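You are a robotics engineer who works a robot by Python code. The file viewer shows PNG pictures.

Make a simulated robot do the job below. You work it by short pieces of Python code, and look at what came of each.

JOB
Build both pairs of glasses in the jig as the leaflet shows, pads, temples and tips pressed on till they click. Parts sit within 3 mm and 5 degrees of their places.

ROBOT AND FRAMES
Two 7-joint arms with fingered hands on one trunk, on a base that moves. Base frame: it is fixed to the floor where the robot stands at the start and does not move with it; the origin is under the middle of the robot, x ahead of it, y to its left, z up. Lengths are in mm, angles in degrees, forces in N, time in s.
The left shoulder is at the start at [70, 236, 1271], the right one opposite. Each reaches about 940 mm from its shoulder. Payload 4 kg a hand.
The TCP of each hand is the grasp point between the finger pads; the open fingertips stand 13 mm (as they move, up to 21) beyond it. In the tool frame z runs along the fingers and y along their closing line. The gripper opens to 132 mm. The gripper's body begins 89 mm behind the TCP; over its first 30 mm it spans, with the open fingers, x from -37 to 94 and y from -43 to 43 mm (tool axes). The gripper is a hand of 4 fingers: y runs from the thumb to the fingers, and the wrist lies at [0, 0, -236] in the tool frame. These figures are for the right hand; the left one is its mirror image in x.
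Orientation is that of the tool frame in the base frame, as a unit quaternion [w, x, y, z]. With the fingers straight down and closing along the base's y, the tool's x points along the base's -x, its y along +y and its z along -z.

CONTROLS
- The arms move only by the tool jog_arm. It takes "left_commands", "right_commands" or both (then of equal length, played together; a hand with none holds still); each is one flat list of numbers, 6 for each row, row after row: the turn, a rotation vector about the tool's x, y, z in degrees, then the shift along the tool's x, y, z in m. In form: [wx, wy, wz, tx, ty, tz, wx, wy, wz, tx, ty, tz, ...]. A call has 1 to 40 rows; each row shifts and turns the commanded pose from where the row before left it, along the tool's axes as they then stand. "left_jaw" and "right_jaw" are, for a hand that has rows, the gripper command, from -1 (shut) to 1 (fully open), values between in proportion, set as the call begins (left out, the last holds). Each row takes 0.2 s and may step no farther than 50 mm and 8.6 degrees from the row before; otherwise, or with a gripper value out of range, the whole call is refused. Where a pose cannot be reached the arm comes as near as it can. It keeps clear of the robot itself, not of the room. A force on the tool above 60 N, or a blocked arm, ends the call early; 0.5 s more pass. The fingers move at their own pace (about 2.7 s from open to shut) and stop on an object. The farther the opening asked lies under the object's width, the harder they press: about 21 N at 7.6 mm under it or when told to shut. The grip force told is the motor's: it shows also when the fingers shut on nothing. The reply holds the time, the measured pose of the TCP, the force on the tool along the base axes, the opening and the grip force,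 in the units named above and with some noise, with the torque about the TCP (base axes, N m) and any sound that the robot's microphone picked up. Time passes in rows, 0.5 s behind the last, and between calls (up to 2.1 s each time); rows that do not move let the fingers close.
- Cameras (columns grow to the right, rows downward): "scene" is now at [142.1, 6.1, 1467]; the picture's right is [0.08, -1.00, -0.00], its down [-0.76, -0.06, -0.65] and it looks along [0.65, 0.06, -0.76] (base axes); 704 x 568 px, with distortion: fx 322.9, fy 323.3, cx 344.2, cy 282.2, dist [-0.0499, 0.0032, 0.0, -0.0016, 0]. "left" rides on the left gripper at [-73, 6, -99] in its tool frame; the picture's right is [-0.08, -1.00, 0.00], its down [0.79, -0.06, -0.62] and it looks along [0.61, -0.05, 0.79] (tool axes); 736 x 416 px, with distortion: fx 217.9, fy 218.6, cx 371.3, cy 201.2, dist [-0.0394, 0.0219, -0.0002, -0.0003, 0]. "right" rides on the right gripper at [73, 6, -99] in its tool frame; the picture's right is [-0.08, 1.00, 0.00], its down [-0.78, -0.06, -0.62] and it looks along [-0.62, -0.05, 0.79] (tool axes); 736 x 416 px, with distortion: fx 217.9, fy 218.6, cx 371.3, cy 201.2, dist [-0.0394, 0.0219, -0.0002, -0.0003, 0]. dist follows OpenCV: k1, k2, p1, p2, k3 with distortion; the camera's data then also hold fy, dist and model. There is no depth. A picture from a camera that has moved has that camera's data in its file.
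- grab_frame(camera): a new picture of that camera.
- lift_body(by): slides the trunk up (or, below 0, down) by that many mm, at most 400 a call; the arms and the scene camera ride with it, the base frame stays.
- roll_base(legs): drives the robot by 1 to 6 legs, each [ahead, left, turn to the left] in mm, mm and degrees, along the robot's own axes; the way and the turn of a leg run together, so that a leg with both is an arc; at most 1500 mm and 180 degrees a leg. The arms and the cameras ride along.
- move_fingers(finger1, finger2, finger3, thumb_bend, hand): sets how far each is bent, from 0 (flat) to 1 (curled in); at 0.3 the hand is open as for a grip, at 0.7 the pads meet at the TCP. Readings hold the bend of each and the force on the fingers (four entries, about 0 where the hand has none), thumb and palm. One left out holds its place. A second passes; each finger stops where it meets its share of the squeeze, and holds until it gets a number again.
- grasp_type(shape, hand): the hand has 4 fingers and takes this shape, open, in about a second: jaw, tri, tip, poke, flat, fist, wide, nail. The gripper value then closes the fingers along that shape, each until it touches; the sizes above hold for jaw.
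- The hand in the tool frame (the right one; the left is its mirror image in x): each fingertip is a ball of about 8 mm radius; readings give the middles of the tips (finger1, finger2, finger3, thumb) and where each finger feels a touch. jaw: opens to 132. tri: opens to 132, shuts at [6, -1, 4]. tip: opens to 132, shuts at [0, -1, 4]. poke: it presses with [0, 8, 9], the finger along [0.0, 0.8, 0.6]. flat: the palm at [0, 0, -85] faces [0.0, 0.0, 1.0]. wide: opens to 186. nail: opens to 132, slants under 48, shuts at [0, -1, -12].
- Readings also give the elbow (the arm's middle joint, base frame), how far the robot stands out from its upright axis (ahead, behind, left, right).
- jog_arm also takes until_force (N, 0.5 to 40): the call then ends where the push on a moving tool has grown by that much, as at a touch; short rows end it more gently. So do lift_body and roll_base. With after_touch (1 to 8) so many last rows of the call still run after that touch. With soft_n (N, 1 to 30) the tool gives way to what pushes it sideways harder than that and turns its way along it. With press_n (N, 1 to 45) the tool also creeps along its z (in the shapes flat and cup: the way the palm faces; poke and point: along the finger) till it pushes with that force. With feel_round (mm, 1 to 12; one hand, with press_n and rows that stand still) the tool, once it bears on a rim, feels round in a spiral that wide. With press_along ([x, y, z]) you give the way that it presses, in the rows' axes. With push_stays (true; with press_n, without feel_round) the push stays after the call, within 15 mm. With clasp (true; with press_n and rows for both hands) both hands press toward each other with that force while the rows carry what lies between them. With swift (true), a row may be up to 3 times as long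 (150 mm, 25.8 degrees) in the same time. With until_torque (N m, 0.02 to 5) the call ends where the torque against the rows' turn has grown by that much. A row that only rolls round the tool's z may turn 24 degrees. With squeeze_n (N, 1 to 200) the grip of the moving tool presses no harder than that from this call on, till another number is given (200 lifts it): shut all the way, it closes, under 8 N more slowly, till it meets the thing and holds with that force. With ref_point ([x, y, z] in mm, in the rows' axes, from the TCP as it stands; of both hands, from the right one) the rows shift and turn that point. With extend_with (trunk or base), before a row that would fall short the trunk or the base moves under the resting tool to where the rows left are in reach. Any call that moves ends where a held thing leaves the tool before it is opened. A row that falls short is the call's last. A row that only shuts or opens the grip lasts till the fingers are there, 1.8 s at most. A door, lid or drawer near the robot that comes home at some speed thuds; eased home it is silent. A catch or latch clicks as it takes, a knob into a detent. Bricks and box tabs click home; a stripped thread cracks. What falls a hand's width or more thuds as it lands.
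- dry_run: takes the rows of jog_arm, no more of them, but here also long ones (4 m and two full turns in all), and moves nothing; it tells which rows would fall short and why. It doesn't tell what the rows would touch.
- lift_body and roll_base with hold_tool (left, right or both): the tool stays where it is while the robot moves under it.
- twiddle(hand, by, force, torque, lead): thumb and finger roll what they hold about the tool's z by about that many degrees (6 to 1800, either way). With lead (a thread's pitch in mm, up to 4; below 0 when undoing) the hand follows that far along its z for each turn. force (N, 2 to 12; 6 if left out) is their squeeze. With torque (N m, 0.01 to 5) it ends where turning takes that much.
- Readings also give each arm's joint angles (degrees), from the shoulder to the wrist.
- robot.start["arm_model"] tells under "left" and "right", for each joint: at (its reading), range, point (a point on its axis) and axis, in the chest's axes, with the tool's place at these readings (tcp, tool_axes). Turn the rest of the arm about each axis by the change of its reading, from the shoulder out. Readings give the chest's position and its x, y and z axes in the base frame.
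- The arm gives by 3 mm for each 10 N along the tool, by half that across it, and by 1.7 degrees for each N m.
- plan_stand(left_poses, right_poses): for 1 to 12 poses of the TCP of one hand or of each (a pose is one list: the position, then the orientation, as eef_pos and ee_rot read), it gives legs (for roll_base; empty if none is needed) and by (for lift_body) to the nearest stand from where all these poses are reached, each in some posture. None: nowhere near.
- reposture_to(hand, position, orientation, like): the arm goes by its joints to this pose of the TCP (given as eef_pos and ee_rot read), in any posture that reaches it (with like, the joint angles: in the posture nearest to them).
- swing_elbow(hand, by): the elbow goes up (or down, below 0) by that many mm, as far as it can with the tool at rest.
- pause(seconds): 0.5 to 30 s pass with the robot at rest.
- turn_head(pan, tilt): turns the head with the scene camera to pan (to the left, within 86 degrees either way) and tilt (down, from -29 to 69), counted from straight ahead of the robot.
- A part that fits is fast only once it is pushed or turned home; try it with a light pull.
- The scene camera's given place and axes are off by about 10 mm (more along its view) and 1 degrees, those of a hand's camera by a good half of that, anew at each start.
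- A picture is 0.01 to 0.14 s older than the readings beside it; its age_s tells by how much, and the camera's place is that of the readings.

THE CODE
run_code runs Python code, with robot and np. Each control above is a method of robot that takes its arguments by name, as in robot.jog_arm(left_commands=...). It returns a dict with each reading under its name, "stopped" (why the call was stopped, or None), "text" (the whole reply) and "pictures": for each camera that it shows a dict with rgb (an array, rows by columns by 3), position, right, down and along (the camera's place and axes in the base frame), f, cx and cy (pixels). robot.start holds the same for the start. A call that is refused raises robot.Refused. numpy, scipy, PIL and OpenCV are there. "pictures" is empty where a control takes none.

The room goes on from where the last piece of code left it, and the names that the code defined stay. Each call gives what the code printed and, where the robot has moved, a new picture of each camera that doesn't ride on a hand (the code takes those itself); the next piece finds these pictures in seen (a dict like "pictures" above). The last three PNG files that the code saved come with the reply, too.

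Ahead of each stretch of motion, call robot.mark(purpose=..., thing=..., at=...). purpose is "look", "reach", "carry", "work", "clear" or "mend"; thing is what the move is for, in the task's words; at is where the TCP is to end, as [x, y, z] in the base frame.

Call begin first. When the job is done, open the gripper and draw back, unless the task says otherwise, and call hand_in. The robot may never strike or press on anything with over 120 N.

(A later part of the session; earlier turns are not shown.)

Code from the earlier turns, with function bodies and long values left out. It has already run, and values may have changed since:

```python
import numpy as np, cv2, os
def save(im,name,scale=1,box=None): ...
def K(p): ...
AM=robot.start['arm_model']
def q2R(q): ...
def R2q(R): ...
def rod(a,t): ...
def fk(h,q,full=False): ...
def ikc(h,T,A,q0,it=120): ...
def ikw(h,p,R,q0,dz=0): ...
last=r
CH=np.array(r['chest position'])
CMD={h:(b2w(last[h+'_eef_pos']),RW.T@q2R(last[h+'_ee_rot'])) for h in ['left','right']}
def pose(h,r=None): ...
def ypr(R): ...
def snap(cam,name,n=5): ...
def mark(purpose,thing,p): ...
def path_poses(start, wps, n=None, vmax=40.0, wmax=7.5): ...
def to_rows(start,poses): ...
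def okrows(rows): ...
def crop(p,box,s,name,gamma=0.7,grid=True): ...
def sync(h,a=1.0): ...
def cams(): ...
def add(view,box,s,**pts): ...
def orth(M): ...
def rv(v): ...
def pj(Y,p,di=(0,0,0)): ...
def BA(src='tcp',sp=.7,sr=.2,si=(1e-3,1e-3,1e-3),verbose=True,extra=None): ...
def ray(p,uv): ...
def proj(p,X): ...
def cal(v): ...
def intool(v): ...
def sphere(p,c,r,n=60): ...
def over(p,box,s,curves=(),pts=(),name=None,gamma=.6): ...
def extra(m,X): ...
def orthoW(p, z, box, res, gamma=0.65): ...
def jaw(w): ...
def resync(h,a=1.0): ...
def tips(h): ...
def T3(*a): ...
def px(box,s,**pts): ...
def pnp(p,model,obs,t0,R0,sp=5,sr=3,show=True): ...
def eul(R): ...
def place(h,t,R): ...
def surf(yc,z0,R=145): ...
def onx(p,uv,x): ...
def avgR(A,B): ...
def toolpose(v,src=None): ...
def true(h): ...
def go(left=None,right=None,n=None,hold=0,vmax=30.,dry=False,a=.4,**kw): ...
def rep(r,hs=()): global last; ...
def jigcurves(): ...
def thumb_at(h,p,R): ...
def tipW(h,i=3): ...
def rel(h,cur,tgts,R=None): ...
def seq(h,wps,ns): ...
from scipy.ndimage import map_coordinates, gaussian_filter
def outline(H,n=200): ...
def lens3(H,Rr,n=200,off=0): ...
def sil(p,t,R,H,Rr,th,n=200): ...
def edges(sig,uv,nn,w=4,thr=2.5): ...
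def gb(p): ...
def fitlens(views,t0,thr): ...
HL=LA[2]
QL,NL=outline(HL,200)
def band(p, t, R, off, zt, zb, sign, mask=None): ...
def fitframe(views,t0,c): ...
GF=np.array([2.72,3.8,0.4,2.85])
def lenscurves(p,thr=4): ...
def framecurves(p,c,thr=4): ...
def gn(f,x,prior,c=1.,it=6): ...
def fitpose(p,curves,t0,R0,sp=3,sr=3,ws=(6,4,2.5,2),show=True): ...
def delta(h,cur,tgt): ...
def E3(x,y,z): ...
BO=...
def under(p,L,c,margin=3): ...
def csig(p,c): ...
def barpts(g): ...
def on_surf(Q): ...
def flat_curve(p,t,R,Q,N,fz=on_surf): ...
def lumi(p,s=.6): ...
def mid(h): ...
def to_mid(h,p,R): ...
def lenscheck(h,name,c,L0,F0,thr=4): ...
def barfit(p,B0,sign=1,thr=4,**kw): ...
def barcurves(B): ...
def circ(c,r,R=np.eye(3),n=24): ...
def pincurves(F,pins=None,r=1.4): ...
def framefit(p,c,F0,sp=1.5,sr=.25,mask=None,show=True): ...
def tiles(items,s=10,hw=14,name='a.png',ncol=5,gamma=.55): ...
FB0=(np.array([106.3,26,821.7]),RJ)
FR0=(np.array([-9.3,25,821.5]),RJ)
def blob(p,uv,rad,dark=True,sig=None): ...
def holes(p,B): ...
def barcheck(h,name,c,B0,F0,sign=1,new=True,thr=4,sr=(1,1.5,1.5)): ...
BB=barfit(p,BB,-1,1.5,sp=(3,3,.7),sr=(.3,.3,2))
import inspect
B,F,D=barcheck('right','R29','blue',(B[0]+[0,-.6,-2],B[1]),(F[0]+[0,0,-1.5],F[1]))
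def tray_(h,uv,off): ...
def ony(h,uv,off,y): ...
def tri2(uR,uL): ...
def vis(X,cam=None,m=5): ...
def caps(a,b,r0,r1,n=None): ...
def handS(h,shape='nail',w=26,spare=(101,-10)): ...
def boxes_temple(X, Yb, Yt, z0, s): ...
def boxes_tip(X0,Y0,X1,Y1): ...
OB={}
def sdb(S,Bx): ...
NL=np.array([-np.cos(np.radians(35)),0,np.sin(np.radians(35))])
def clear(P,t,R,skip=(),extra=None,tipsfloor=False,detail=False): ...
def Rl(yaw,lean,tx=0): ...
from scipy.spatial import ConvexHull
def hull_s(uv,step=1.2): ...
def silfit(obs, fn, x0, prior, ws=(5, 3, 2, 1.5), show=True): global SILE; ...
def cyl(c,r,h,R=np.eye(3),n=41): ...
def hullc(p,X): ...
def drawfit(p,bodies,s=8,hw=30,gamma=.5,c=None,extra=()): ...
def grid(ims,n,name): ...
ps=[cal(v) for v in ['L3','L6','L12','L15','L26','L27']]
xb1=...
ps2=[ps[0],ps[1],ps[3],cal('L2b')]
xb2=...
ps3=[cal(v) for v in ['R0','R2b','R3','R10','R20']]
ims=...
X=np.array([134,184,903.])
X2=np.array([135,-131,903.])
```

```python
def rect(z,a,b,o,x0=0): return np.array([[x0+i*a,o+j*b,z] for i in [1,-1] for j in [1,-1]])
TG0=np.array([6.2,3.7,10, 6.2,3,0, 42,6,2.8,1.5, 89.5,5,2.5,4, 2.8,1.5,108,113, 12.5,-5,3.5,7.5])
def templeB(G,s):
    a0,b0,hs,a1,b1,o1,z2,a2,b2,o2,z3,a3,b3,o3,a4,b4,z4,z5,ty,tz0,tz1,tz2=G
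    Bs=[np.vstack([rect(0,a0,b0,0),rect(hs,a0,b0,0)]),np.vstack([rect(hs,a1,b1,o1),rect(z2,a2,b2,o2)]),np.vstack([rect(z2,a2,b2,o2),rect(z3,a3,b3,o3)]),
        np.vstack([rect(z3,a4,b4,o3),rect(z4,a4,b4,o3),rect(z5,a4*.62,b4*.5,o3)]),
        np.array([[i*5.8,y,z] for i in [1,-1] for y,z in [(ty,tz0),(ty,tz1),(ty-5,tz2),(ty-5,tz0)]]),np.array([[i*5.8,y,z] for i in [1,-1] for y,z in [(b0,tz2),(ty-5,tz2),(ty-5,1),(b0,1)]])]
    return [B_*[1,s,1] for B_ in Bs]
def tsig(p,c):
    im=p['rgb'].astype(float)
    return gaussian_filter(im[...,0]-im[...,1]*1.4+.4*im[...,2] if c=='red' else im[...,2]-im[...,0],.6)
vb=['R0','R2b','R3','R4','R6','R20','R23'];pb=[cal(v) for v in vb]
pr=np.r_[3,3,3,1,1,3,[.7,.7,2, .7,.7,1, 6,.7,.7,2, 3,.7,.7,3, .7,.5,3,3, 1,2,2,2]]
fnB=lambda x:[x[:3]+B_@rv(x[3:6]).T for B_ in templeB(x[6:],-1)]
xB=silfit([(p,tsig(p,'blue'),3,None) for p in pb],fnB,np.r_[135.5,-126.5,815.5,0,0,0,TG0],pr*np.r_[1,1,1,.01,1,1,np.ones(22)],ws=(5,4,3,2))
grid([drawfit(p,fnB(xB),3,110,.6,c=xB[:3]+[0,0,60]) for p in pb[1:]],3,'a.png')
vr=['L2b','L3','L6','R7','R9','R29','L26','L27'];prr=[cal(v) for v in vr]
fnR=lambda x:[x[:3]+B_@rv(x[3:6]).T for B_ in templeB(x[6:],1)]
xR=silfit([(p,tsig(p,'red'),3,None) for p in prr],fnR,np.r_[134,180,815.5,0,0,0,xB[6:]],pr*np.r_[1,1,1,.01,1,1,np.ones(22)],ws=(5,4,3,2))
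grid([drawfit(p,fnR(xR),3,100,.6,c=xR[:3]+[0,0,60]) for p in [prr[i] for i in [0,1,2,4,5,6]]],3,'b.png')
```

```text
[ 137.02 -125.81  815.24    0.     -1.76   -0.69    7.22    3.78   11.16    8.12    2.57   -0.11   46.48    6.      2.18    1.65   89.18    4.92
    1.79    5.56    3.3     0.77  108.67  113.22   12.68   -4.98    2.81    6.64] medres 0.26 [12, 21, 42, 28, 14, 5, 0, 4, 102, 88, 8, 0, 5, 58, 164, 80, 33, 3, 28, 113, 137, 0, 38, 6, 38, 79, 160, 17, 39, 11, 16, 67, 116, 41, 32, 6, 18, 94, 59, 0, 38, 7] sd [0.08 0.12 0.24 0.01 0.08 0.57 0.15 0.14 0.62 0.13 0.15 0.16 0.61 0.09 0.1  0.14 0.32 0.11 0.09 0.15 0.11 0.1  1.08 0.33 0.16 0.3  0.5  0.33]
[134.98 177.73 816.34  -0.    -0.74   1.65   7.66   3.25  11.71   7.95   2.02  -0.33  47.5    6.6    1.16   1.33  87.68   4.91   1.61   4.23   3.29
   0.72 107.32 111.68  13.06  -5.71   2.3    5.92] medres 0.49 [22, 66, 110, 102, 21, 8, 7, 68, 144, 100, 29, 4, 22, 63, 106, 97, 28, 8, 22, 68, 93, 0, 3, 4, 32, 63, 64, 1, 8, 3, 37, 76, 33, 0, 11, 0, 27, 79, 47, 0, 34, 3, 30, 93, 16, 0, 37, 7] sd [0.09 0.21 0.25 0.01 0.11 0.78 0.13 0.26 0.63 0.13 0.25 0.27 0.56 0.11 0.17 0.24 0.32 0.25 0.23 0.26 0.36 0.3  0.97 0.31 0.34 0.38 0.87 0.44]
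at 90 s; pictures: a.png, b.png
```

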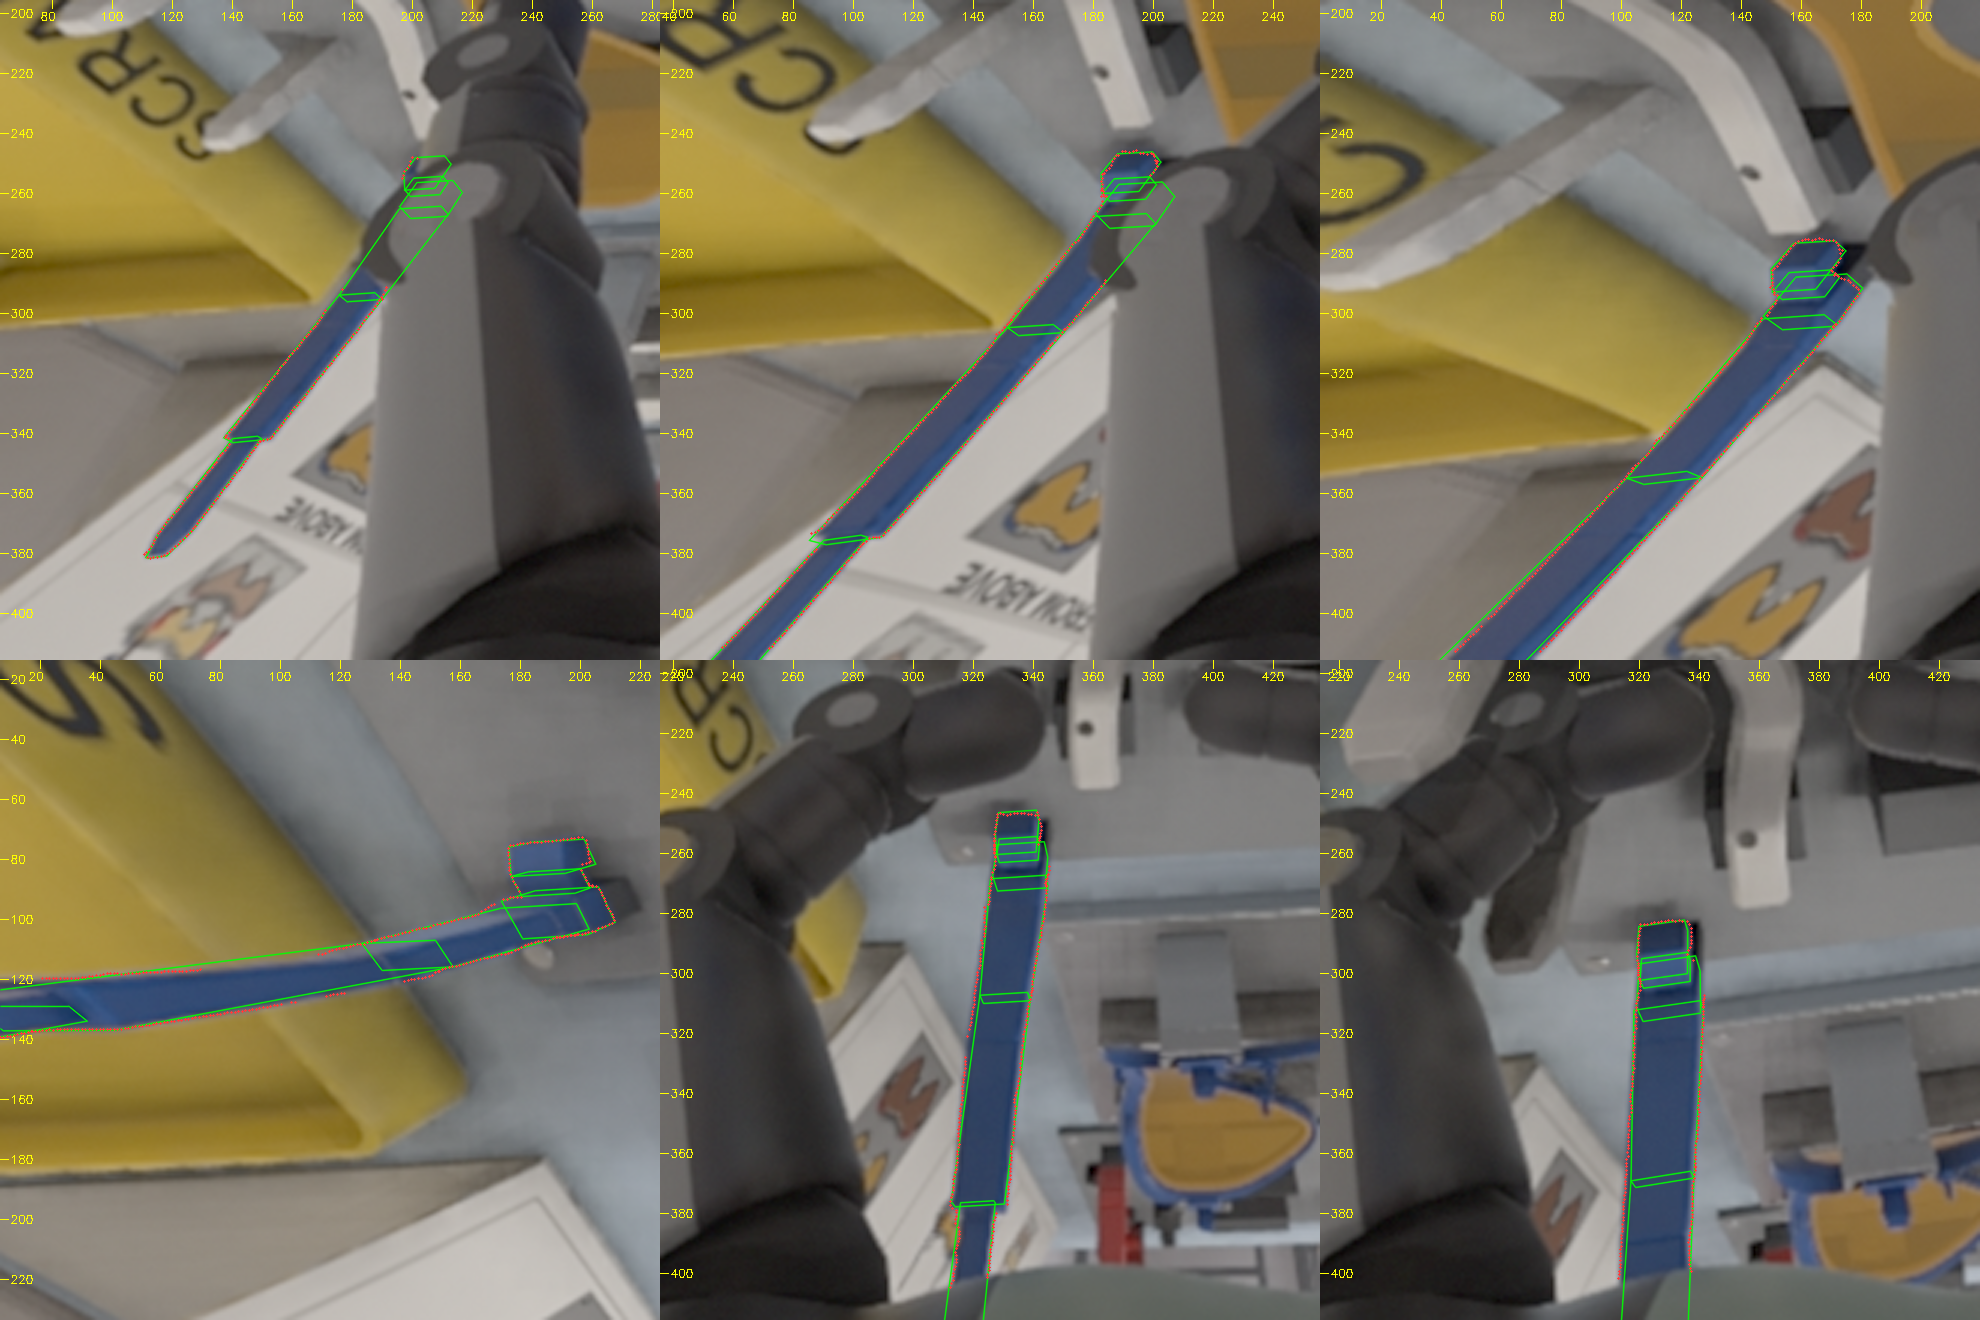

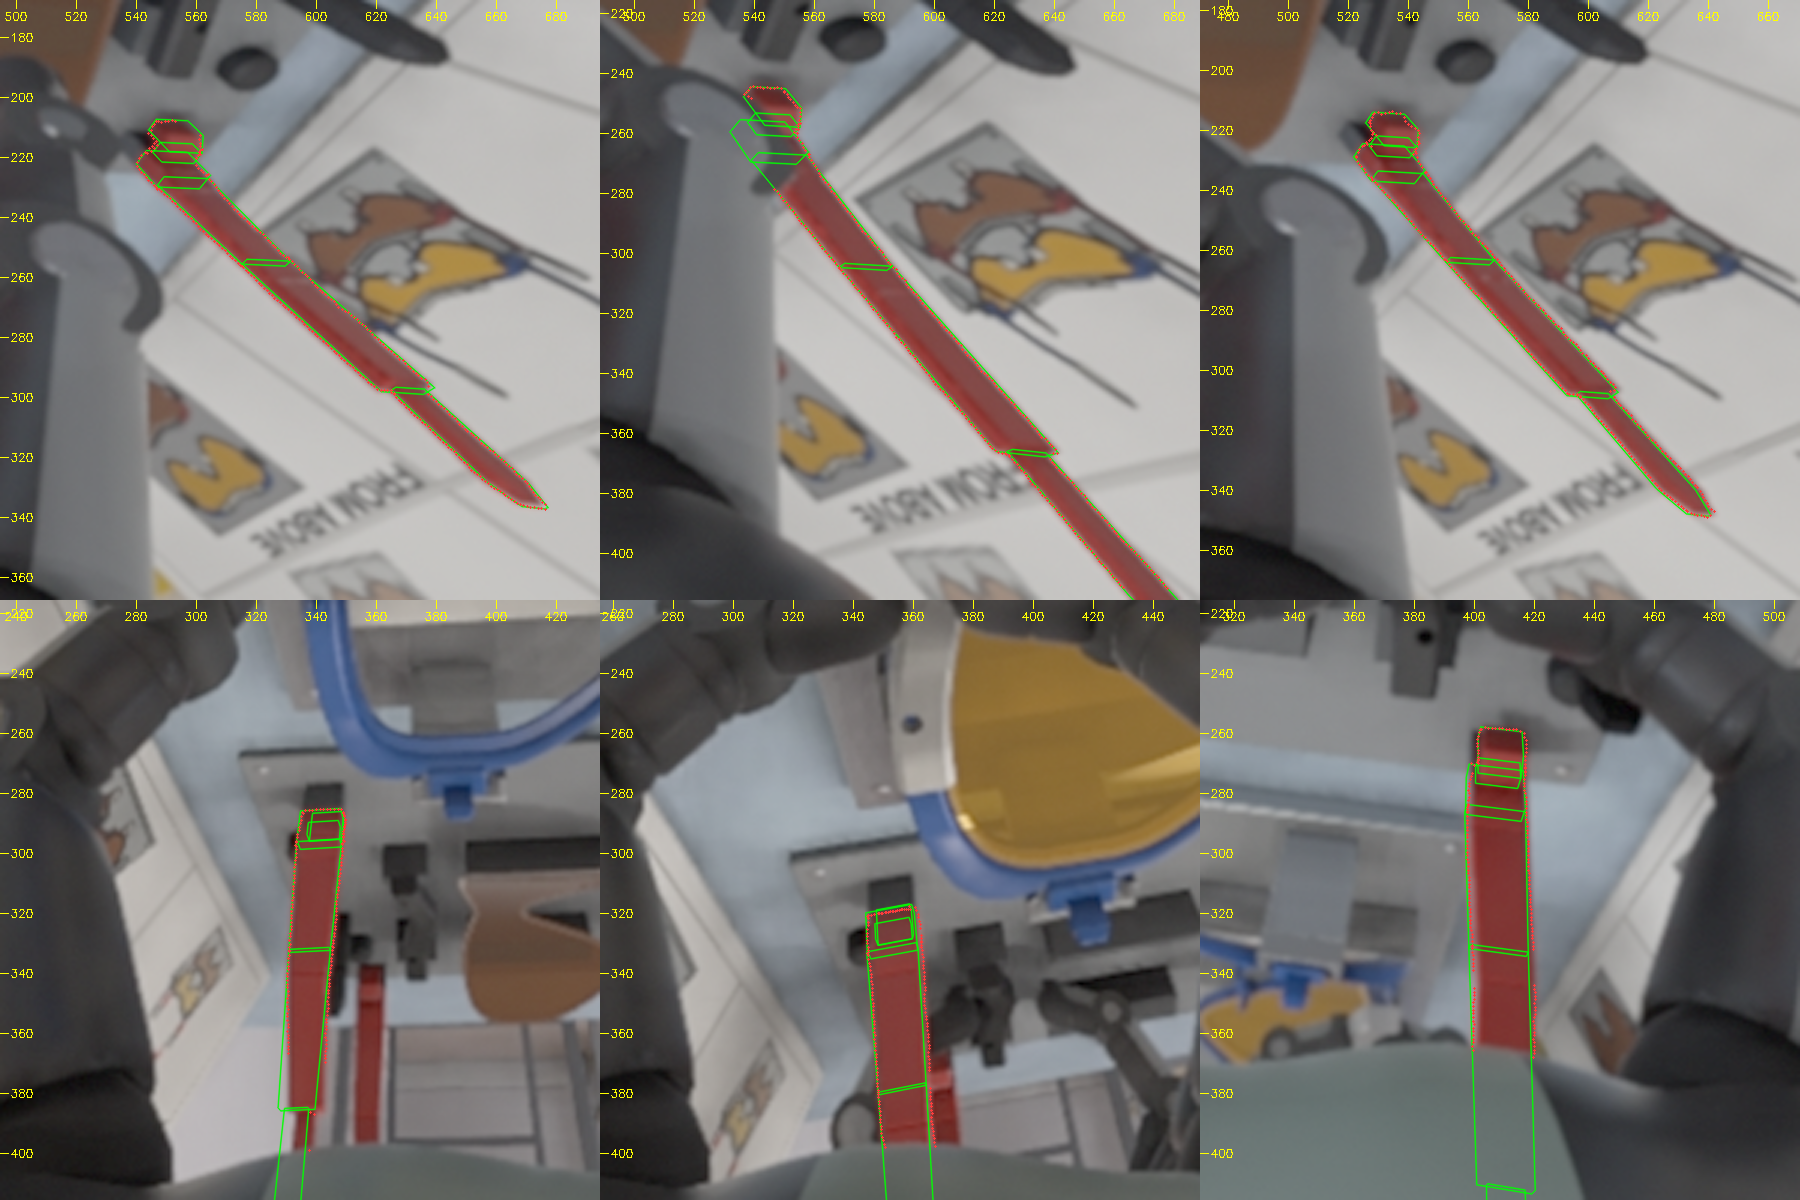

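```python
MAT=805.3
def boxes_temple(X,Yb,s,z0=815.5,lx=-1.5):
    out=[]
    for za in np.arange(0,113,6.):
        y=Yb+s*np.interp(za+3,[11,46,89],[0,1.6,5]);hw=np.interp(za,[11,46,89],[8,6.2,5]) if za<89 else 3.3;ht=3.8 if za<11 else 2.6 if za<89 else 1.2;x=X+lx*za/113
        out.append([x-hw,x+hw,y-ht,y+ht,z0+za,min(z0+za+6,z0+113)])
    out.append([X-6,X+6,min(Yb,Yb+s*12.8),max(Yb,Yb+s*12.8),z0-5,z0+7]);return out
OB['tRedL']=boxes_temple(134.3,352.7,-1);OB['tRedR']=boxes_temple(135,178.3,1);OB['tBlueL']=boxes_temple(136.7,-125.9,-1);OB['tBlueR']=boxes_temple(136.7,-301,1)
for k,(x,y) in {'eB1':(144.7,287.4),'eB2':(144.9,243.7),'eW1':(148,-191.5),'eW2':(147.6,-235.3)}.items(): OB[k]=[[x-6.2,x+6.2,y-3.4,y+3.4,800,843],[x-4,x+4,y-2.3,y+2.3,800,849.5]]
PADS={'pW1':('right',(75.8,-310.0)),'pW2':('right',(101.8,-300.7)),'pB1':('left',(136.6,317.3)),'pB2':('left',(148.5,213.8))}
for k,(h,(x,y)) in PADS.items(): OB[k]=[[x-7.5,x+7.5,y-3.1,y+3.1,800,814],[x-3.1,x+3.1,y-7.5,y+7.5,800,814],[x-5.8,x+5.8,y-5.8,y+5.8,800,814]]
src=inspect.getsource(clear).replace('-803','-MAT');exec(src)
def handS2(h,shape,w,spare=(102,-11.5)):
    P=handS(h,shape,w,spare);S=P['spare'];S[:,3]=np.where(S[:,2]>spare[1]-9,8.3,S[:,3]);return P
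M_N=np.array([0,-1.4,-11.7])
for nm,(h,xy) in PADS.items():
    out=[];P=handS2(h,'nail',21)
    yr={'pB1':range(45,86,5),'pB2':list(range(45,126,5))}.get(nm,range(-70,241,10))
    for yaw in yr:
        for lean in (range(-27,28,3) if nm[1]=='B' else range(-30,31,5)):
            tx=-max(2.5,1+abs(lean)*.21)
            R=Rl(yaw,lean,tx);c=clear(P,np.array([*xy,MAT+10.3])-R@M_N,R,skip=[nm],detail=True)
            c2=[x for x in c if x[1]!='mat']
            out.append((c2[0][0],yaw,lean,round(tx,1),c))
    out.sort(reverse=True);print(nm)
    for o in out[:10]: print('  ',o)
```

```text
pW1
   (8.9, 220, 30, -7.3, [(1.2, 'mat', 'thumb'), (8.9, 'trayB', 'thumb'), (11.4, 'pW2', 'tipF'), (27.5, 'tBlueR', 'cam')])
   (8.7, 220, 25, -6.2, [(2.2, 'mat', 'thumb'), (8.7, 'trayB', 'thumb'), (11.4, 'pW2', 'tipF'), (18.4, 'tBlueR', 'cam')])
   (8.5, 220, 20, -5.2, [(3.2, 'mat', 'thumb'), (8.5, 'trayB', 'thumb'), (10.9, 'tBlueR', 'cam'), (11.4, 'pW2', 'tipF')])
   (8.2, 230, 5, -2.5, [(4.3, 'mat', 'spare'), (8.2, 'pW2', 'tipF'), (12.1, 'tBlueR', 'palm'), (12.7, 'trayB', 'thumb')])
   (8.1, 230, 30, -7.3, [(1.2, 'mat', 'thumb'), (8.1, 'pW2', 'tipF'), (16.0, 'trayB', 'thumb'), (28.6, 'scrap', 'spare')])
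   (8.1, 230, 25, -6.2, [(2.2, 'mat', 'thumb'), (8.1, 'pW2', 'tipF'), (15.3, 'trayB', 'thumb'), (23.7, 'tBlueR', 'cam')])
   (8.1, 230, 20, -5.2, [(3.2, 'mat', 'thumb'), (8.1, 'pW2', 'tipF'), (14.6, 'trayB', 'thumb'), (18.4, 'tBlueR', 'cam')])
   (8.1, 230, 15, -4.2, [(3.4, 'mat', 'spare'), (8.1, 'pW2', 'tipF'), (14.0, 'trayB', 'thumb'), (16.3, 'tBlueR', 'cam')])
   (8.1, 230, 10, -3.1, [(3.4, 'mat', 'spare'), (8.1, 'pW2', 'tipF'), (13.5, 'trayB', 'thumb'), (17.8, 'tBlueR', 'cam')])
   (7.6, 220, 10, -3.1, [(3.4, 'mat', 'spare'), (7.6, 'tBlueR', 'cam'), (8.0, 'trayB', 'thumb'), (11.4, 'pW2', 'tipF')])
pW2
   (6.0, 230, 30, -7.3, [(1.2, 'mat', 'thumb'), (6.0, 'tBlueR', 'tipF'), (6.7, 'pW1', 'tipT'), (6.9, 'trayB', 'thumb')])
   (6.0, 230, 25, -6.2, [(2.2, 'mat', 'thumb'), (6.0, 'tBlueR', 'tipF'), (6.3, 'trayB', 'thumb'), (6.8, 'pW1', 'tipT')])
   (5.7, 230, 20, -5.2, [(3.2, 'mat', 'thumb'), (5.7, 'trayB', 'thumb'), (5.9, 'scrap', 'spare'), (6.0, 'tBlueR', 'tipF')])
   (3.8, 230, 15, -4.2, [(3.4, 'mat', 'spare'), (3.8, 'tBlueR', 'palm'), (4.4, 'scrap', 'spare'), (5.2, 'trayB', 'thumb')])
   (1.0, 10, -25, -6.2, [(1.0, 'trayB', 'finger'), (2.2, 'mat', 'thumb'), (13.3, 'pW1', 'tipT'), (17.6, 'tBlueR', 'box')])
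   (0.8, 10, -30, -7.3, [(0.8, 'trayB', 'finger'), (1.2, 'mat', 'thumb'), (13.3, 'pW1', 'tipT'), (19.1, 'tBlueR', 'tipT')])
   (0.4, 10, -20, -5.2, [(0.4, 'trayB', 'finger'), (3.2, 'mat', 'thumb'), (9.2, 'tBlueR', 'box'), (13.4, 'pW1', 'tipT')])
   (0.2, 220, 30, -7.3, [(0.2, 'trayB', 'thumb'), (1.2, 'mat', 'thumb'), (7.4, 'tBlueR', 'cam'), (10.0, 'pW1', 'tipT')])
   (0.1, 220, 25, -6.2, [(0.1, 'trayB', 'thumb'), (2.2, 'mat', 'thumb'), (5.3, 'tBlueR', 'cam'), (10.1, 'pW1', 'tipT')])
   (-0.0, 220, 20, -5.2, [(-0.0, 'trayB', 'thumb'), (3.2, 'mat', 'thumb'), (8.2, 'tBlueR', 'cam'), (10.2, 'pW1', 'tipT')])
pB1
   (6.6, 65, -18, -4.8, [(3.3, 'mat', 'spare'), (6.6, 'trayR', 'tipF'), (7.6, 'eB1', 'tipT'), (8.6, 'tRedL', 'tipF')])
   (5.8, 65, -21, -5.4, [(3.0, 'mat', 'thumb'), (5.8, 'tRedL', 'cam'), (6.6, 'trayR', 'tipF'), (7.4, 'eB1', 'tipT')])
   (5.3, 65, -15, -4.2, [(3.4, 'mat', 'spare'), (5.3, 'tRedL', 'palm'), (6.6, 'trayR', 'tipF'), (7.8, 'eB1', 'tipT')])
   (5.1, 60, -18, -4.8, [(3.3, 'mat', 'spare'), (5.1, 'eB1', 'tipT'), (6.9, 'tRedL', 'tipF'), (8.2, 'trayR', 'tipF')])
   (5.0, 60, -21, -5.4, [(3.0, 'mat', 'thumb'), (5.0, 'eB1', 'tipT'), (6.9, 'tRedL', 'tipF'), (8.2, 'trayR', 'tipF')])
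   (4.8, 60, -24, -6.0, [(2.4, 'mat', 'thumb'), (4.8, 'eB1', 'tipT'), (6.5, 'tRedL', 'cam'), (8.3, 'trayR', 'tipF')])
   (4.6, 60, -27, -6.7, [(1.8, 'mat', 'thumb'), (4.6, 'eB1', 'tipT'), (6.0, 'tRedL', 'cam'), (8.3, 'trayR', 'tipF')])
   (4.0, 65, -24, -6.0, [(2.4, 'mat', 'thumb'), (4.0, 'tRedL', 'cam'), (6.7, 'trayR', 'tipF'), (7.3, 'eB1', 'tipT')])
   (3.8, 65, -27, -6.7, [(1.8, 'mat', 'thumb'), (3.8, 'tRedL', 'cam'), (6.1, 'trayR', 'spare'), (7.1, 'eB1', 'tipT')])
   (3.7, 60, -15, -4.2, [(3.4, 'mat', 'spare'), (3.7, 'tRedL', 'palm'), (5.3, 'eB1', 'tipT'), (8.2, 'trayR', 'tipF')])
pB2
   (4.9, 115, 27, -6.7, [(1.8, 'mat', 'thumb'), (4.9, 'tRedR', 'tipF'), (6.1, 'trayR', 'spare'), (12.2, 'leaflet', 'thumb')])
   (4.8, 115, 24, -6.0, [(2.4, 'mat', 'thumb'), (4.8, 'tRedR', 'tipF'), (6.9, 'trayR', 'spare'), (12.5, 'leaflet', 'thumb')])
   (4.6, 115, 21, -5.4, [(3.0, 'mat', 'thumb'), (4.6, 'tRedR', 'tipF'), (7.9, 'trayR', 'spare'), (12.7, 'leaflet', 'thumb')])
   (4.5, 115, 18, -4.8, [(3.3, 'mat', 'spare'), (4.5, 'tRedR', 'tipF'), (8.6, 'trayR', 'spare'), (12.9, 'leaflet', 'thumb')])
   (2.9, 110, 15, -4.2, [(2.9, 'tRedR', 'palm'), (3.4, 'mat', 'spare'), (3.4, 'trayR', 'spare'), (11.9, 'leaflet', 'thumb')])
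   (2.8, 110, 18, -4.8, [(2.8, 'trayR', 'spare'), (3.3, 'mat', 'spare'), (6.7, 'tRedR', 'tipF'), (11.7, 'leaflet', 'thumb')])
   (2.5, 120, 27, -6.7, [(1.8, 'mat', 'thumb'), (2.5, 'tRedR', 'tipF'), (10.7, 'trayR', 'spare'), (12.4, 'eB2', 'tipT')])
   (2.4, 120, 24, -6.0, [(2.4, 'mat', 'thumb'), (2.4, 'tRedR', 'tipF'), (11.7, 'trayR', 'spare'), (12.4, 'eB2', 'tipT')])
   (2.3, 120, 21, -5.4, [(2.3, 'tRedR', 'tipF'), (3.0, 'mat', 'thumb'), (12.0, 'trayR', 'tipF'), (12.4, 'eB2', 'tipT')])
   (2.3, 110, 21, -5.4, [(2.3, 'trayR', 'spare'), (3.0, 'mat', 'thumb'), (6.8, 'tRedR', 'tipF'), (11.3, 'leaflet', 'thumb')])
at 90 s; pictures: none, as the robot has not moved
```

```python
for nm,skip in [('pW1',['pW1']),('pW2',['pW1','pW2'])]:
    h,xy=PADS[nm];P=handS2(h,'nail',21)
    print(nm)
    for yaw in range(-30,241,10) if nm=='pW1' else list(range(-10,56,5))+list(range(120,241,10)):
        out=[]
        for lean in range(-30,31,5):
            tx=-max(2.5,1+abs(lean)*.21)
            R=Rl(yaw,lean,tx);c=clear(P,np.array([*xy,MAT+10.3])-R@M_N,R,skip=skip,detail=True)
            c2=[x for x in c if x[1]!='mat'];out.append((c2[0][0],lean,c2[0][1:]))
        print('  ',yaw,[o[:2] for o in out if o[0]>1.5],max(out)[2])
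PINW={c+sd:F0_[0]+F0_[1]@[-51.5,s_*16.3,5.3] for c,F0_ in [('blue',FB0),('red',FR0)] for sd,s_ in [('L',1),('R',-1)]}
print(PINW)
for k,h,leans in [('blueL','right',[-22,0,22]),('blueR','right',[-22,0,22]),('redL','left',[-18,19]),('redR','left',[-18,19])]:
    P=handS2(h,'nail',16,(86,1))
    for lean in leans:
        tx=-max(4,1+abs(lean)*.21);o=[]
        for yaw in range(-30,241,15):
            R=Rl(yaw,lean,tx);c=clear(P,PINW[k]+[0,0,10.3]-R@M_N,R)
            if c[0]>-3:o.append((yaw,c[0],c[2]))
        print(k,lean,o)
```

```text
pW1
   -30 [] ('eW2', 'spare')
   -20 [(3.6, -30), (3.6, -25), (3.6, -20), (3.7, -15), (3.8, -10), (4.2, -5), (3.6, 0)] ('eW2', 'spare')
   -10 [(2.7, -30), (2.5, -25), (2.3, -20), (2.0, -15), (1.6, -10), (1.6, 0), (1.7, 5)] ('trayB', 'finger')
   0 [(2.8, -30), (2.4, -25), (2.1, -20), (1.8, -15)] ('trayB', 'finger')
   10 [(2.3, -20), (2.7, -15), (2.1, -10), (1.7, -5), (1.6, 0)] ('trayB', 'finger')
   20 [] ('tBlueR', 'box')
   30 [(2.3, -30), (2.2, -25), (1.9, -20), (1.8, -15), (1.9, -10), (2.1, -5)] ('trayB', 'spare')
   40 [] ('trayB', 'spare')
   50 [] ('trayB', 'spare')
   60 [(4.1, -30)] ('pW2', 'tipT')
   70 [] ('pW2', 'tipT')
   80 [] ('pW2', 'tipT')
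   90 [] ('pW2', 'tipT')
   100 [] ('pW2', 'tipT')
   110 [] ('pW2', 'tipT')
   120 [] ('pW2', 'tipT')
   130 [] ('pW2', 'tipT')
   140 [] ('pW2', 'tipT')
   150 [] ('pW2', 'tipT')
   160 [(2.6, 0), (1.6, 5)] ('trayB', 'thumb')
   170 [] ('trayB', 'thumb')
   180 [] ('trayB', 'thumb')
   190 [] ('trayB', 'thumb')
   200 [] ('trayB', 'thumb')
   210 [(2.4, -5), (3.0, 0), (3.4, 20), (3.3, 25), (2.9, 30)] ('trayB', 'thumb')
   220 [(6.8, 0), (7.6, 5), (7.6, 10), (6.8, 15), (8.5, 20), (8.7, 25), (8.9, 30)] ('trayB', 'thumb')
   230 [(4.8, 0), (8.2, 5), (8.1, 10), (8.1, 15), (8.1, 20), (8.1, 25), (8.1, 30)] ('pW2', 'tipF')
   240 [(4.8, 5), (4.8, 10), (4.8, 15), (4.8, 20), (4.8, 25), (4.8, 30)] ('pW2', 'tipF')
pW2
   -10 [] ('trayB', 'finger')
   -5 [] ('trayB', 'finger')
   0 [] ('trayB', 'finger')
   5 [] ('trayB', 'finger')
   10 [] ('trayB', 'finger')
   15 [] ('trayB', 'finger')
   20 [] ('trayB', 'finger')
   25 [] ('trayB', 'finger')
   30 [] ('trayB', 'spare')
   35 [] ('trayB', 'spare')
   40 [] ('tBlueR', 'palm')
   45 [] ('trayB', 'spare')
   50 [] ('trayB', 'spare')
   55 [] ('trayB', 'spare')
   120 [] ('tBlueR', 'tipT')
   130 [] ('tBlueR', 'tipT')
   140 [] ('trayB', 'thumb')
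   150 [] ('trayB', 'thumb')
   160 [] ('trayB', 'thumb')
   170 [] ('trayB', 'thumb')
   180 [] ('trayB', 'thumb')
   190 [] ('tBlueR', 'cam')
   200 [] ('trayB', 'thumb')
   210 [] ('trayB', 'thumb')
   220 [] ('trayB', 'thumb')
   230 [(3.8, 15), (5.7, 20), (6.0, 25), (6.0, 30)] ('tBlueR', 'tipF')
   240 [] ('scrap', 'spare')
{'blueL': array([ 54.7,  42.1, 827. ]), 'blueR': array([ 54.9,   9.5, 827. ]), 'redL': array([-60.9,  41.1, 826.8]), 'redR': array([-60.7,   8.5, 826.8])}
blueL -22 [(240, -2.5, 'spare')]
blueL 0 [(15, -2.3, 'spare')]
blueL 22 []
blueR -22 []
blueR 0 [(165, -2.5, 'spare')]
blueR 22 []
redL -18 [(15, -0.7, 'tipF'), (30, -0.0, 'tipF'), (45, 0.5, 'tipF'), (60, 1.5, 'tipF'), (75, 1.5, 'tipT'), (90, 0.9, 'tipT'), (105, 0.1, 'tipT'), (120, -0.9, 'tipT'), (135, -1.9, 'thumb')]
redL 19 [(30, -0.8, 'spare'), (60, 1.6, 'tipF'), (75, 1.3, 'tipT'), (90, 0.7, 'tipT'), (105, 0.0, 'tipT'), (120, -1.0, 'thumb')]
redR -18 [(60, -1.0, 'thumb'), (75, -0.1, 'tipT'), (90, 0.6, 'tipT'), (105, 1.2, 'tipT'), (120, 1.5, 'tipF'), (150, -0.3, 'spare')]
redR 19 [(45, -2.2, 'thumb'), (60, -1.0, 'tipT'), (75, 0.0, 'tipT'), (90, 0.7, 'tipT'), (105, 1.3, 'tipT'), (120, 1.6, 'tipF'), (135, 0.5, 'tipF'), (150, -0.2, 'tipF'), (165, -0.8, 'tipF')]
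at 90 s; pictures: none, as the robot has not moved
```

```python
for h in ['left','right']: print(h,[j['range'] for j in robot.start['arm_model'][h]['joints']] if 'joints' in robot.start['arm_model'][h] else robot.start['arm_model'][h].keys())
print(BO.shape,QL.shape,GF)
for k,h,leans in [('blueL','right',[0,10,22]),('blueR','right',[0,10,22])]:
  for sp in [(102,-11.5),(93,-4),(86,1)]:
    P=handS2(h,'nail',16,sp)
    for lean in leans:
        tx=-max(3,1+abs(lean)*.18);o=[]
        for yaw in list(range(75,121,15))+list(range(225,291,10)):
            R=Rl(yaw,lean,tx);c=clear(P,PINW[k]+[0,0,10.3]-R@M_N,R)
            if c[0]>-3:o.append((yaw,c[0],c[2]))
        print(k,sp,lean,o)
```

```text
left dict_keys(['at', 'range', 'point', 'axis', 'slides', 'tcp', 'tool_axes'])
right dict_keys(['at', 'range', 'point', 'axis', 'slides', 'tcp', 'tool_axes'])
(200,) (200, 2) [2.7 3.8 0.4 2.9]
blueL (102, -11.5) 0 [(90, 1.4, 'tipT'), (105, 0.7, 'tipT'), (245, -0.2, 'tipT'), (255, 0.7, 'tipT'), (265, 1.0, 'tipT'), (275, 1.5, 'tipT'), (285, 1.9, 'tipF')]
blueL (102, -11.5) 10 [(90, -2.0, 'spare'), (105, 0.6, 'tipT'), (120, -0.4, 'tipT'), (245, -0.2, 'tipT'), (255, 0.6, 'tipT'), (265, 1.0, 'tipT'), (275, 1.5, 'tipT'), (285, 1.9, 'tipF')]
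blueL (102, -11.5) 22 [(90, -2.8, 'spare'), (105, 0.0, 'tipT'), (120, -1.3, 'thumb'), (245, -0.8, 'tipT'), (255, 0.0, 'tipT'), (265, 0.4, 'tipT'), (275, 0.9, 'tipT'), (285, 1.5, 'tipT')]
blueL (93, -4) 0 [(255, 0.7, 'tipT'), (265, 1.0, 'tipT'), (275, 1.5, 'tipT'), (285, -0.6, 'spare')]
blueL (93, -4) 10 [(255, 0.6, 'tipT'), (265, 1.0, 'tipT'), (275, 1.5, 'tipT'), (285, 1.8, 'spare')]
blueL (93, -4) 22 [(255, -0.2, 'spare'), (265, 0.4, 'tipT'), (275, 0.9, 'tipT'), (285, 1.5, 'tipT')]
blueL (86, 1) 0 [(255, -2.4, 'spare'), (265, 1.0, 'tipT'), (275, 0.5, 'spare')]
blueL (86, 1) 10 [(265, 1.0, 'tipT'), (275, 1.5, 'tipT')]
blueL (86, 1) 22 [(265, 0.4, 'tipT'), (275, 0.9, 'tipT'), (285, 0.3, 'spare')]
blueR (102, -11.5) 0 [(75, 0.5, 'tipT'), (90, 1.2, 'tipT'), (255, 1.8, 'tipF'), (265, 1.5, 'tipT'), (275, 0.8, 'tipT'), (285, 0.5, 'tipT')]
blueR (102, -11.5) 10 [(75, -0.2, 'spare'), (90, 1.3, 'tipT'), (255, 0.9, 'spare'), (265, 1.5, 'tipT'), (275, 0.8, 'tipT'), (285, 0.5, 'tipT')]
blueR (102, -11.5) 22 [(75, -0.8, 'spare'), (90, 0.7, 'tipT'), (105, 1.3, 'tipT'), (255, -1.7, 'spare'), (265, 0.8, 'tipT'), (275, 0.2, 'tipT'), (285, -0.2, 'tipT')]
blueR (93, -4) 0 [(255, -0.8, 'spare'), (265, 1.5, 'tipT'), (275, 0.8, 'tipT'), (285, 0.5, 'tipT')]
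blueR (93, -4) 10 [(90, -2.8, 'spare'), (265, 1.5, 'tipT'), (275, 0.8, 'tipT'), (285, 0.5, 'tipT')]
blueR (93, -4) 22 [(265, 0.8, 'tipT'), (275, 0.2, 'tipT'), (285, -0.2, 'tipT')]
blueR (86, 1) 0 [(265, 0.7, 'spare'), (275, 0.8, 'tipT'), (285, -2.1, 'spare')]
blueR (86, 1) 10 [(265, -1.4, 'spare'), (275, 0.8, 'tipT'), (285, 0.4, 'spare')]
blueR (86, 1) 22 [(265, -2.3, 'spare'), (275, 0.2, 'tipT'), (285, -0.2, 'tipT')]
at 90 s; pictures: none, as the robot has not moved
```

```python
print(np.array(AM['right']['range']).T, CH)
def ikpath(h,wps,q0=None,n=6,start=None):
    q=np.array(last[h+'_joint angles'] if q0 is None else q0,float);s=start or CMD[h]
    for w in wps:
        for p_,R_ in path_poses(s,[w],n*2): q,e,m=ikw(h,p_,R_,q)
        print(w[0].round(),ypr(w[1]),'q',q.round(),'err',round(e,1),'margin',round(m));s=w
    return q
def padpose(c,yaw,lean,tx,dz=0):
    R=Rl(yaw,lean,tx);return (np.array(c,float)+[0,0,dz]-R@M_N,R)
W1=[*PADS['pW1'][1],MAT+10.3];W2=[*PADS['pW2'][1],MAT+10.3]
q=ikpath('right',[padpose([20,-150,880],150,0,-3),padpose(W1,225,5,-3),padpose([20,-150,880],250,5,-3),padpose(PINW['blueL']+[0,0,10],270,5,-3),padpose(W2,230,22,-5),padpose(PINW['blueR']+[0,0,10],272,22,-5),((np.array([136,-126,890.])),Rl(180,0)),((np.array([84,110,925.])),Rl(180,0))])
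print()
q=ikpath('right',[padpose([20,-150,880],30,0,-3),padpose(W1,-20,-5,-3),padpose([20,-150,880],-50,-5,-3),padpose(PINW['blueL']+[0,0,10],-90,-5,-3),padpose(W2,-130,22,-5),padpose(PINW['blueR']+[0,0,10],-88,22,-5),((np.array([136,-126,890.])),Rl(0,0)),((np.array([84,110,925.])),Rl(0,0))])
```

```text
[[ -66.  -23. -147.    2.  -84. -115. -172.]
 [ 170.  147.  147.  144.   84.  115.  172.]] [ 321.8  238.6 1270.2]
[  19. -152.  868.] [150.  -3.   0.] q [  97.   26. -117.  104.  -68.    2.  -73.] err 0.0 margin 16
[  78. -311.  804.] [-135.   -3.    5.] q [  99.   43. -134.   97.  -47.   -1. -172.] err 2.8 margin 0
[  22. -150.  868.] [-110.   -3.    5.] q [ 104.   29. -127.  112.  -54.   -3. -171.] err 0.0 margin 1
[ 57.  43. 825.] [-90.  -3.   5.] q [ 104.   -9. -139.   85.  -34.   14. -172.] err 0.1 margin 0
[ 106. -299.  805.] [-130.   -5.   22.] q [ 105.   45. -147.  100.  -17.   -2. -172.] err 52.4 margin 0
[ 57.  14. 826.] [-88.  -5.  22.] q [ 108.    1. -147.   97.   -6.    6. -172.] err 46.8 margin 0
[ 136. -126.  890.] [180.  -0.   0.] q [  98.   16. -117.   78.  -67.   12. -118.] err 0.0 margin 17
[ 84. 110. 925.] [180.  -0.   0.] q [ 100.  -16. -116.   60.  -69.   23. -102.] err 0.0 margin 7

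[  19. -148.  868.] [30. -3.  0.] q [  95.   31. -113.  106.  -67.    1.   44.] err 0.0 margin 17
[  77. -308.  804.] [-20.  -3.  -5.] q [  79.   50. -102.   94.  -65.  -12.   63.] err 0.0 margin 19
[  22. -149.  868.] [-50.  -3.  -5.] q [  95.   29. -114.  110.  -69.   -9.  130.] err 0.0 margin 15
[ 57.  41. 825.] [-90.  -3.  -5.] q [  82.   -6. -104.   68.  -79.   -7.  165.] err 0.0 margin 5
[ 106. -299.  805.] [-130.   -5.   22.] q [ 34.  51. -42.  94. -67. -25. 146.] err 0.0 margin 17
[ 57.  14. 826.] [-88.  -5.  22.] q [ 63.  23. -79.  90. -67. -17. 144.] err 0.0 margin 17
[ 136. -126.  890.] [-0. -0.  0.] q [  97.   17. -115.   77.  -68.   11.   61.] err 0.0 margin 16
[ 84. 110. 925.] [-0. -0.  0.] q [ 100.  -16. -115.   60.  -70.   22.   78.] err 0.0 margin 7
at 90 s; pictures: none, as the robot has not moved
```

```python
pL,RL=CMD['left'];pR,RR=CMD['right']
mark('clear','white brow bar',pR+[0,0,12])
rowsR=to_rows(CMD['right'],[(pR+[0,0,z],RR) for z in [0,0,.5,2,6,12]]).ravel().tolist()
rowsL=to_rows(CMD['left'],[(pL+np.array([.5,0,-2.3])*u,RL) for u in [.3,.7,1,1,1,1]]).ravel().tolist()
r=robot.jog_arm(left_commands=rowsL,right_commands=rowsR,right_jaw=jaw(21))
CMD['left']=(pL+[.5,0,-2.3],RL);CMD['right']=(pR+[0,0,12],RR)
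rep(r,('left','right'));tips('left');tips('right');print(r['right_fingertips'],r['right_shape'])
snap('left','L28');p=cal('L28');BB=barfit(p,BB,-1,1.5,sp=1.5,sr=(1,1.5,1.5));t,R=p['tool'];print('tips-bar',t+np.array(last['left_fingertips'])[[1,3]]@R.T-BB[0])
B,F,D=barcheck('right','R30','blue',B,F)
```

```text
t 92.8 stopped None
  left [ 98.4 265.  809.6] [90.1 -4.9  0.2] F [-0.5  0.1  0. ] w 24.3 g 0.1
  right [107.9  27.  832.9] [89.9 -7.1  0.5] F [-0.3 -0.1 -0.5] w 21.4 g 0.0
left true [ 98.4 265.  809.6] [90.1 -4.9  0.2] tips tool [ -0.1  19.8 -10.9   0.  -22.5 -12.5] W [ 79.6 265.1 822.1 121.9 265.  820.2]
right true [107.9  27.  832.9] [89.9 -7.1  0.5] tips tool [  0.5  19.3 -11.1   0.  -20.4 -12.8] W [ 90.1  26.6 846.3 129.7  27.1 843. ]
[[23.5, 102.1, -11.4], [0.5, 19.3, -11.1], [-23.4, 103.0, -11.8], [0.0, -20.4, -12.8]] nail
[ 98.63 263.39 819.03] [-0.05 -0.79  1.02] medres 0.29 [80] sd [0.12 0.62 0.81 0.6  1.27 0.21]
tips-bar [[-19.    1.7   3.1]
 [ 23.2   1.6   1.1]]
[106.92  26.78 831.06] [ 1.09 -0.44  0.2 ] medres 0.27 [114] sd [0.09 0.4  0.65 0.56 1.12 0.16]
Traceback (most recent call last):
  File "code72", line 15, in framefit
    return fitpose(p,lambda p,t,R:[band(p,t,R,BO,GF[3],-GF[2],1)[:2]+(sb,4,MO2 if mask is None else MO2&mask)],F0[0],F0[1],sp=sp,sr=sr,ws=(6,4,3,2),show=show)
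  File "code57", line 13, in fitpose
    for uv,nn,sg,thr,m in curves(p,t0+x[:3],rv(x[3:])@R0):
                          ~~~~~~^^^^^^^^^^^^^^^^^^^^^^^^^
  File "code72", line 15, in <lambda>
    return fitpose(p,lambda p,t,R:[band(p,t,R,BO,GF[3],-GF[2],1)[:2]+(sb,4,MO2 if mask is None else MO2&mask)],F0[0],F0[1],sp=sp,sr=sr,ws=(6,4,3,2),show=show)
                                   ~~~~^^^^^^^^^^^^^^^^^^^^^^^^^
  File "code54", line 7, in band
    th=np.arcsin(Q[:,1]/RC);x=Q[:,0]+N[:,0]*off;th=th+N[:,1]*off/RC
                                     ~^^^^^
IndexError: too many indices for array: array is 1-dimensional, but 2 were indexed
at 93 s; pictures: scene
```

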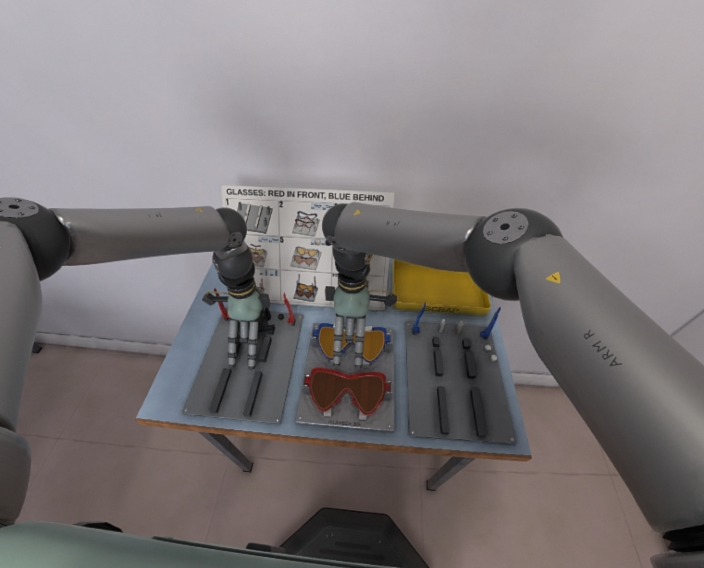

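```python
NLEAF=NL.copy()
import linecache,re,types
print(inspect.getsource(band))
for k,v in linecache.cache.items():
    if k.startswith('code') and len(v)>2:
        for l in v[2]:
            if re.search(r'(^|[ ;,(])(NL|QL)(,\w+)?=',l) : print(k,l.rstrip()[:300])
old={}
for n,f in list(globals().items()):
    if isinstance(f,types.FunctionType) and f.__code__.co_filename.startswith('code'):
        def names(c):
            o=set(c.co_names)
            for k in c.co_consts:
                if isinstance(k,types.CodeType): o|=names(k)
            return o
        for g in names(f.__code__):
            if g in globals() and not callable(globals()[g]) and not isinstance(globals()[g],types.ModuleType): old.setdefault(g,[]).append(n)
print({k:v[:4] for k,v in old.items()})
```

```text
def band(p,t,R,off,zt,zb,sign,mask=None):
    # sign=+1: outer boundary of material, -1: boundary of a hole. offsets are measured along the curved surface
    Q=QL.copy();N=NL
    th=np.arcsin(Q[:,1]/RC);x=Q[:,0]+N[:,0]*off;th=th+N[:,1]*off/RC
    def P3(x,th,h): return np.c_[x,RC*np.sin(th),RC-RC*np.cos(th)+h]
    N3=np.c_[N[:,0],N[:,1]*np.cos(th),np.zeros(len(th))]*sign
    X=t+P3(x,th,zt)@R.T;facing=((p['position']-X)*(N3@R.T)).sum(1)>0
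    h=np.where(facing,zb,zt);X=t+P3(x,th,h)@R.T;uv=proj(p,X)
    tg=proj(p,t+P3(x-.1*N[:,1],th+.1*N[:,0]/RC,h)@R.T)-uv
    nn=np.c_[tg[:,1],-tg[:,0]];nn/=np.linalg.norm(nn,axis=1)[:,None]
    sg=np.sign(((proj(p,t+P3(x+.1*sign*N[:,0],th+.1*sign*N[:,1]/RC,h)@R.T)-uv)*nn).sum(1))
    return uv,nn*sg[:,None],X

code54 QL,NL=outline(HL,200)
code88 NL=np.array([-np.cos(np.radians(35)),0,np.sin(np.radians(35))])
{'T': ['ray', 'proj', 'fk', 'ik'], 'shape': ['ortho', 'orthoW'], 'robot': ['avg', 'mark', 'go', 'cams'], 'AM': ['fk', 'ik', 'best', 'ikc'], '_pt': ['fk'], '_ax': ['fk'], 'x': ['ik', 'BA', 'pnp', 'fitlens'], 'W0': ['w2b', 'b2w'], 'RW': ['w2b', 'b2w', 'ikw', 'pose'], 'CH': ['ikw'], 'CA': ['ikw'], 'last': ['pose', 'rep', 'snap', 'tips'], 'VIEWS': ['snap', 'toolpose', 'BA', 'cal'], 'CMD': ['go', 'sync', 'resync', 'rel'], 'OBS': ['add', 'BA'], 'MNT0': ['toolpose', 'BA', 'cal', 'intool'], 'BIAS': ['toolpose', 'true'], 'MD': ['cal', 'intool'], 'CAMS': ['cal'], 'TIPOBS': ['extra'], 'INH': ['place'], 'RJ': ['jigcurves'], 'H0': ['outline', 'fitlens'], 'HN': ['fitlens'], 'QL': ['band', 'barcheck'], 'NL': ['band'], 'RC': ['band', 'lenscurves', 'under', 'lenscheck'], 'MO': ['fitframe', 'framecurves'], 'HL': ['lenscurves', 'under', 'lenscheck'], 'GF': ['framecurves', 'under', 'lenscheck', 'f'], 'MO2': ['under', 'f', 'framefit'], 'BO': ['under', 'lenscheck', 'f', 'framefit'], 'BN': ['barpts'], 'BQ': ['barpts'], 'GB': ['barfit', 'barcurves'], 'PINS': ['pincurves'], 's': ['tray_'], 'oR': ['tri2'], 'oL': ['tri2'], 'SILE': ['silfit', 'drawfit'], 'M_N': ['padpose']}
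at 93 s; pictures: none, as the robot has not moved
```

```python
QL,NL=outline(HL,200)
def clear(P,t,R,skip=(),extra=None,tipsfloor=False,detail=False):
    names=np.concatenate([[k]*len(v) for k,v in P.items()]);S=np.vstack(list(P.values()));S=np.c_[t+S[:,:3]@R.T,S[:,3]]
    res={}
    for k,v in list(OB.items())+list((extra or {}).items()):
        if k in skip: continue
        v=np.array(v,float)
        if (S[:,0].min()-80>v[:,1].max()) or (S[:,1].min()-80>v[:,3].max()) or (S[:,1].max()+80<v[:,2].min()): continue
        res[k]=sdb(S,v)
    d=(S[:,:3]-[197.5,0,800])@NLEAF-S[:,3];d[S[:,1]<-100]=99;res['leaflet']=d
    d=S[:,2]-S[:,3]-MAT
    if not tipsfloor: d[np.isin(names,['tipF','tipT'])]=99
    res['mat']=d
    o=sorted([(round(float(d.min()),1),k,str(names[d.argmin()])) for k,d in res.items() if k not in skip])
    return o[:4] if detail else o[0]
def pathclear(h,wps,P,start=None,skip=(),n=40,vmax=30.):
    ps_=path_poses(start or CMD[h],wps,n,vmax=vmax);o=[(clear(P,p_,R_,skip),i) for i,(p_,R_) in enumerate(ps_)]
    best={}
    for c,i in o:
        if c[1] not in best or c[0]<best[c[1]][0]: best[c[1]]=(c[0],c[2],i)
    print(h,'clear:',{k:v for k,v in best.items() if v[0]<30})
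B,F,D=barcheck('right','R30','blue',B,F,new=False)
hovW1=padpose(W1,-130,7,-3,dz=28)
wpR=[(np.array([85,10,890.]),Rl(80,0,-5)),(np.array([30,-60,950.]),Rl(35,0,-3)),(np.array([20,-200,955.]),Rl(-55,0,-3)),(np.array([60,-305,930.]),Rl(-125,5,-3)),hovW1]
Pn_R=handS2('right','nail',21)
pathclear('right',wpR,Pn_R,n=60)
go(right=wpR,dry=True,vmax=35)
```

```text
[106.92  26.78 831.06] [ 1.09 -0.44  0.2 ] medres 0.27 [114] sd [0.09 0.4  0.65 0.56 1.12 0.16]
[106.24  25.37 821.64] [-0.12 -0.04  0.23] medres 0.22 [75] sd [0.13 0.12 0.24 0.15 0.21 0.14]
holes-pins (L,R) [[-0.06  1.43  1.43]
 [-0.02  1.59  0.15]] spacing 60.252538501855675 bar-frame [0.68 1.4  9.42] [ 1.21 -0.4  -0.03]
right clear: {'blue': (11.8, 'tipT', 0), 'tBlueR': (17.8, 'palm', 59)}
right hand would fall short: row 31 (row 31: joint 5, 7 at its end (1 is at the shoulder); short by 15.0 mm and 3.0 degrees; another posture of the arm reaches the last pose; with extend_with the robot looks for a place from which the rows are in reach)
right fingertips at the last pose, as now bent (base frame): [[783.0, -302.0, 852.0], [722.0, -241.0, 844.0], [743.0, -325.0, 846.0], [703.0, -207.0, 844.0]]
at 93 s; pictures: scene, a.png
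```

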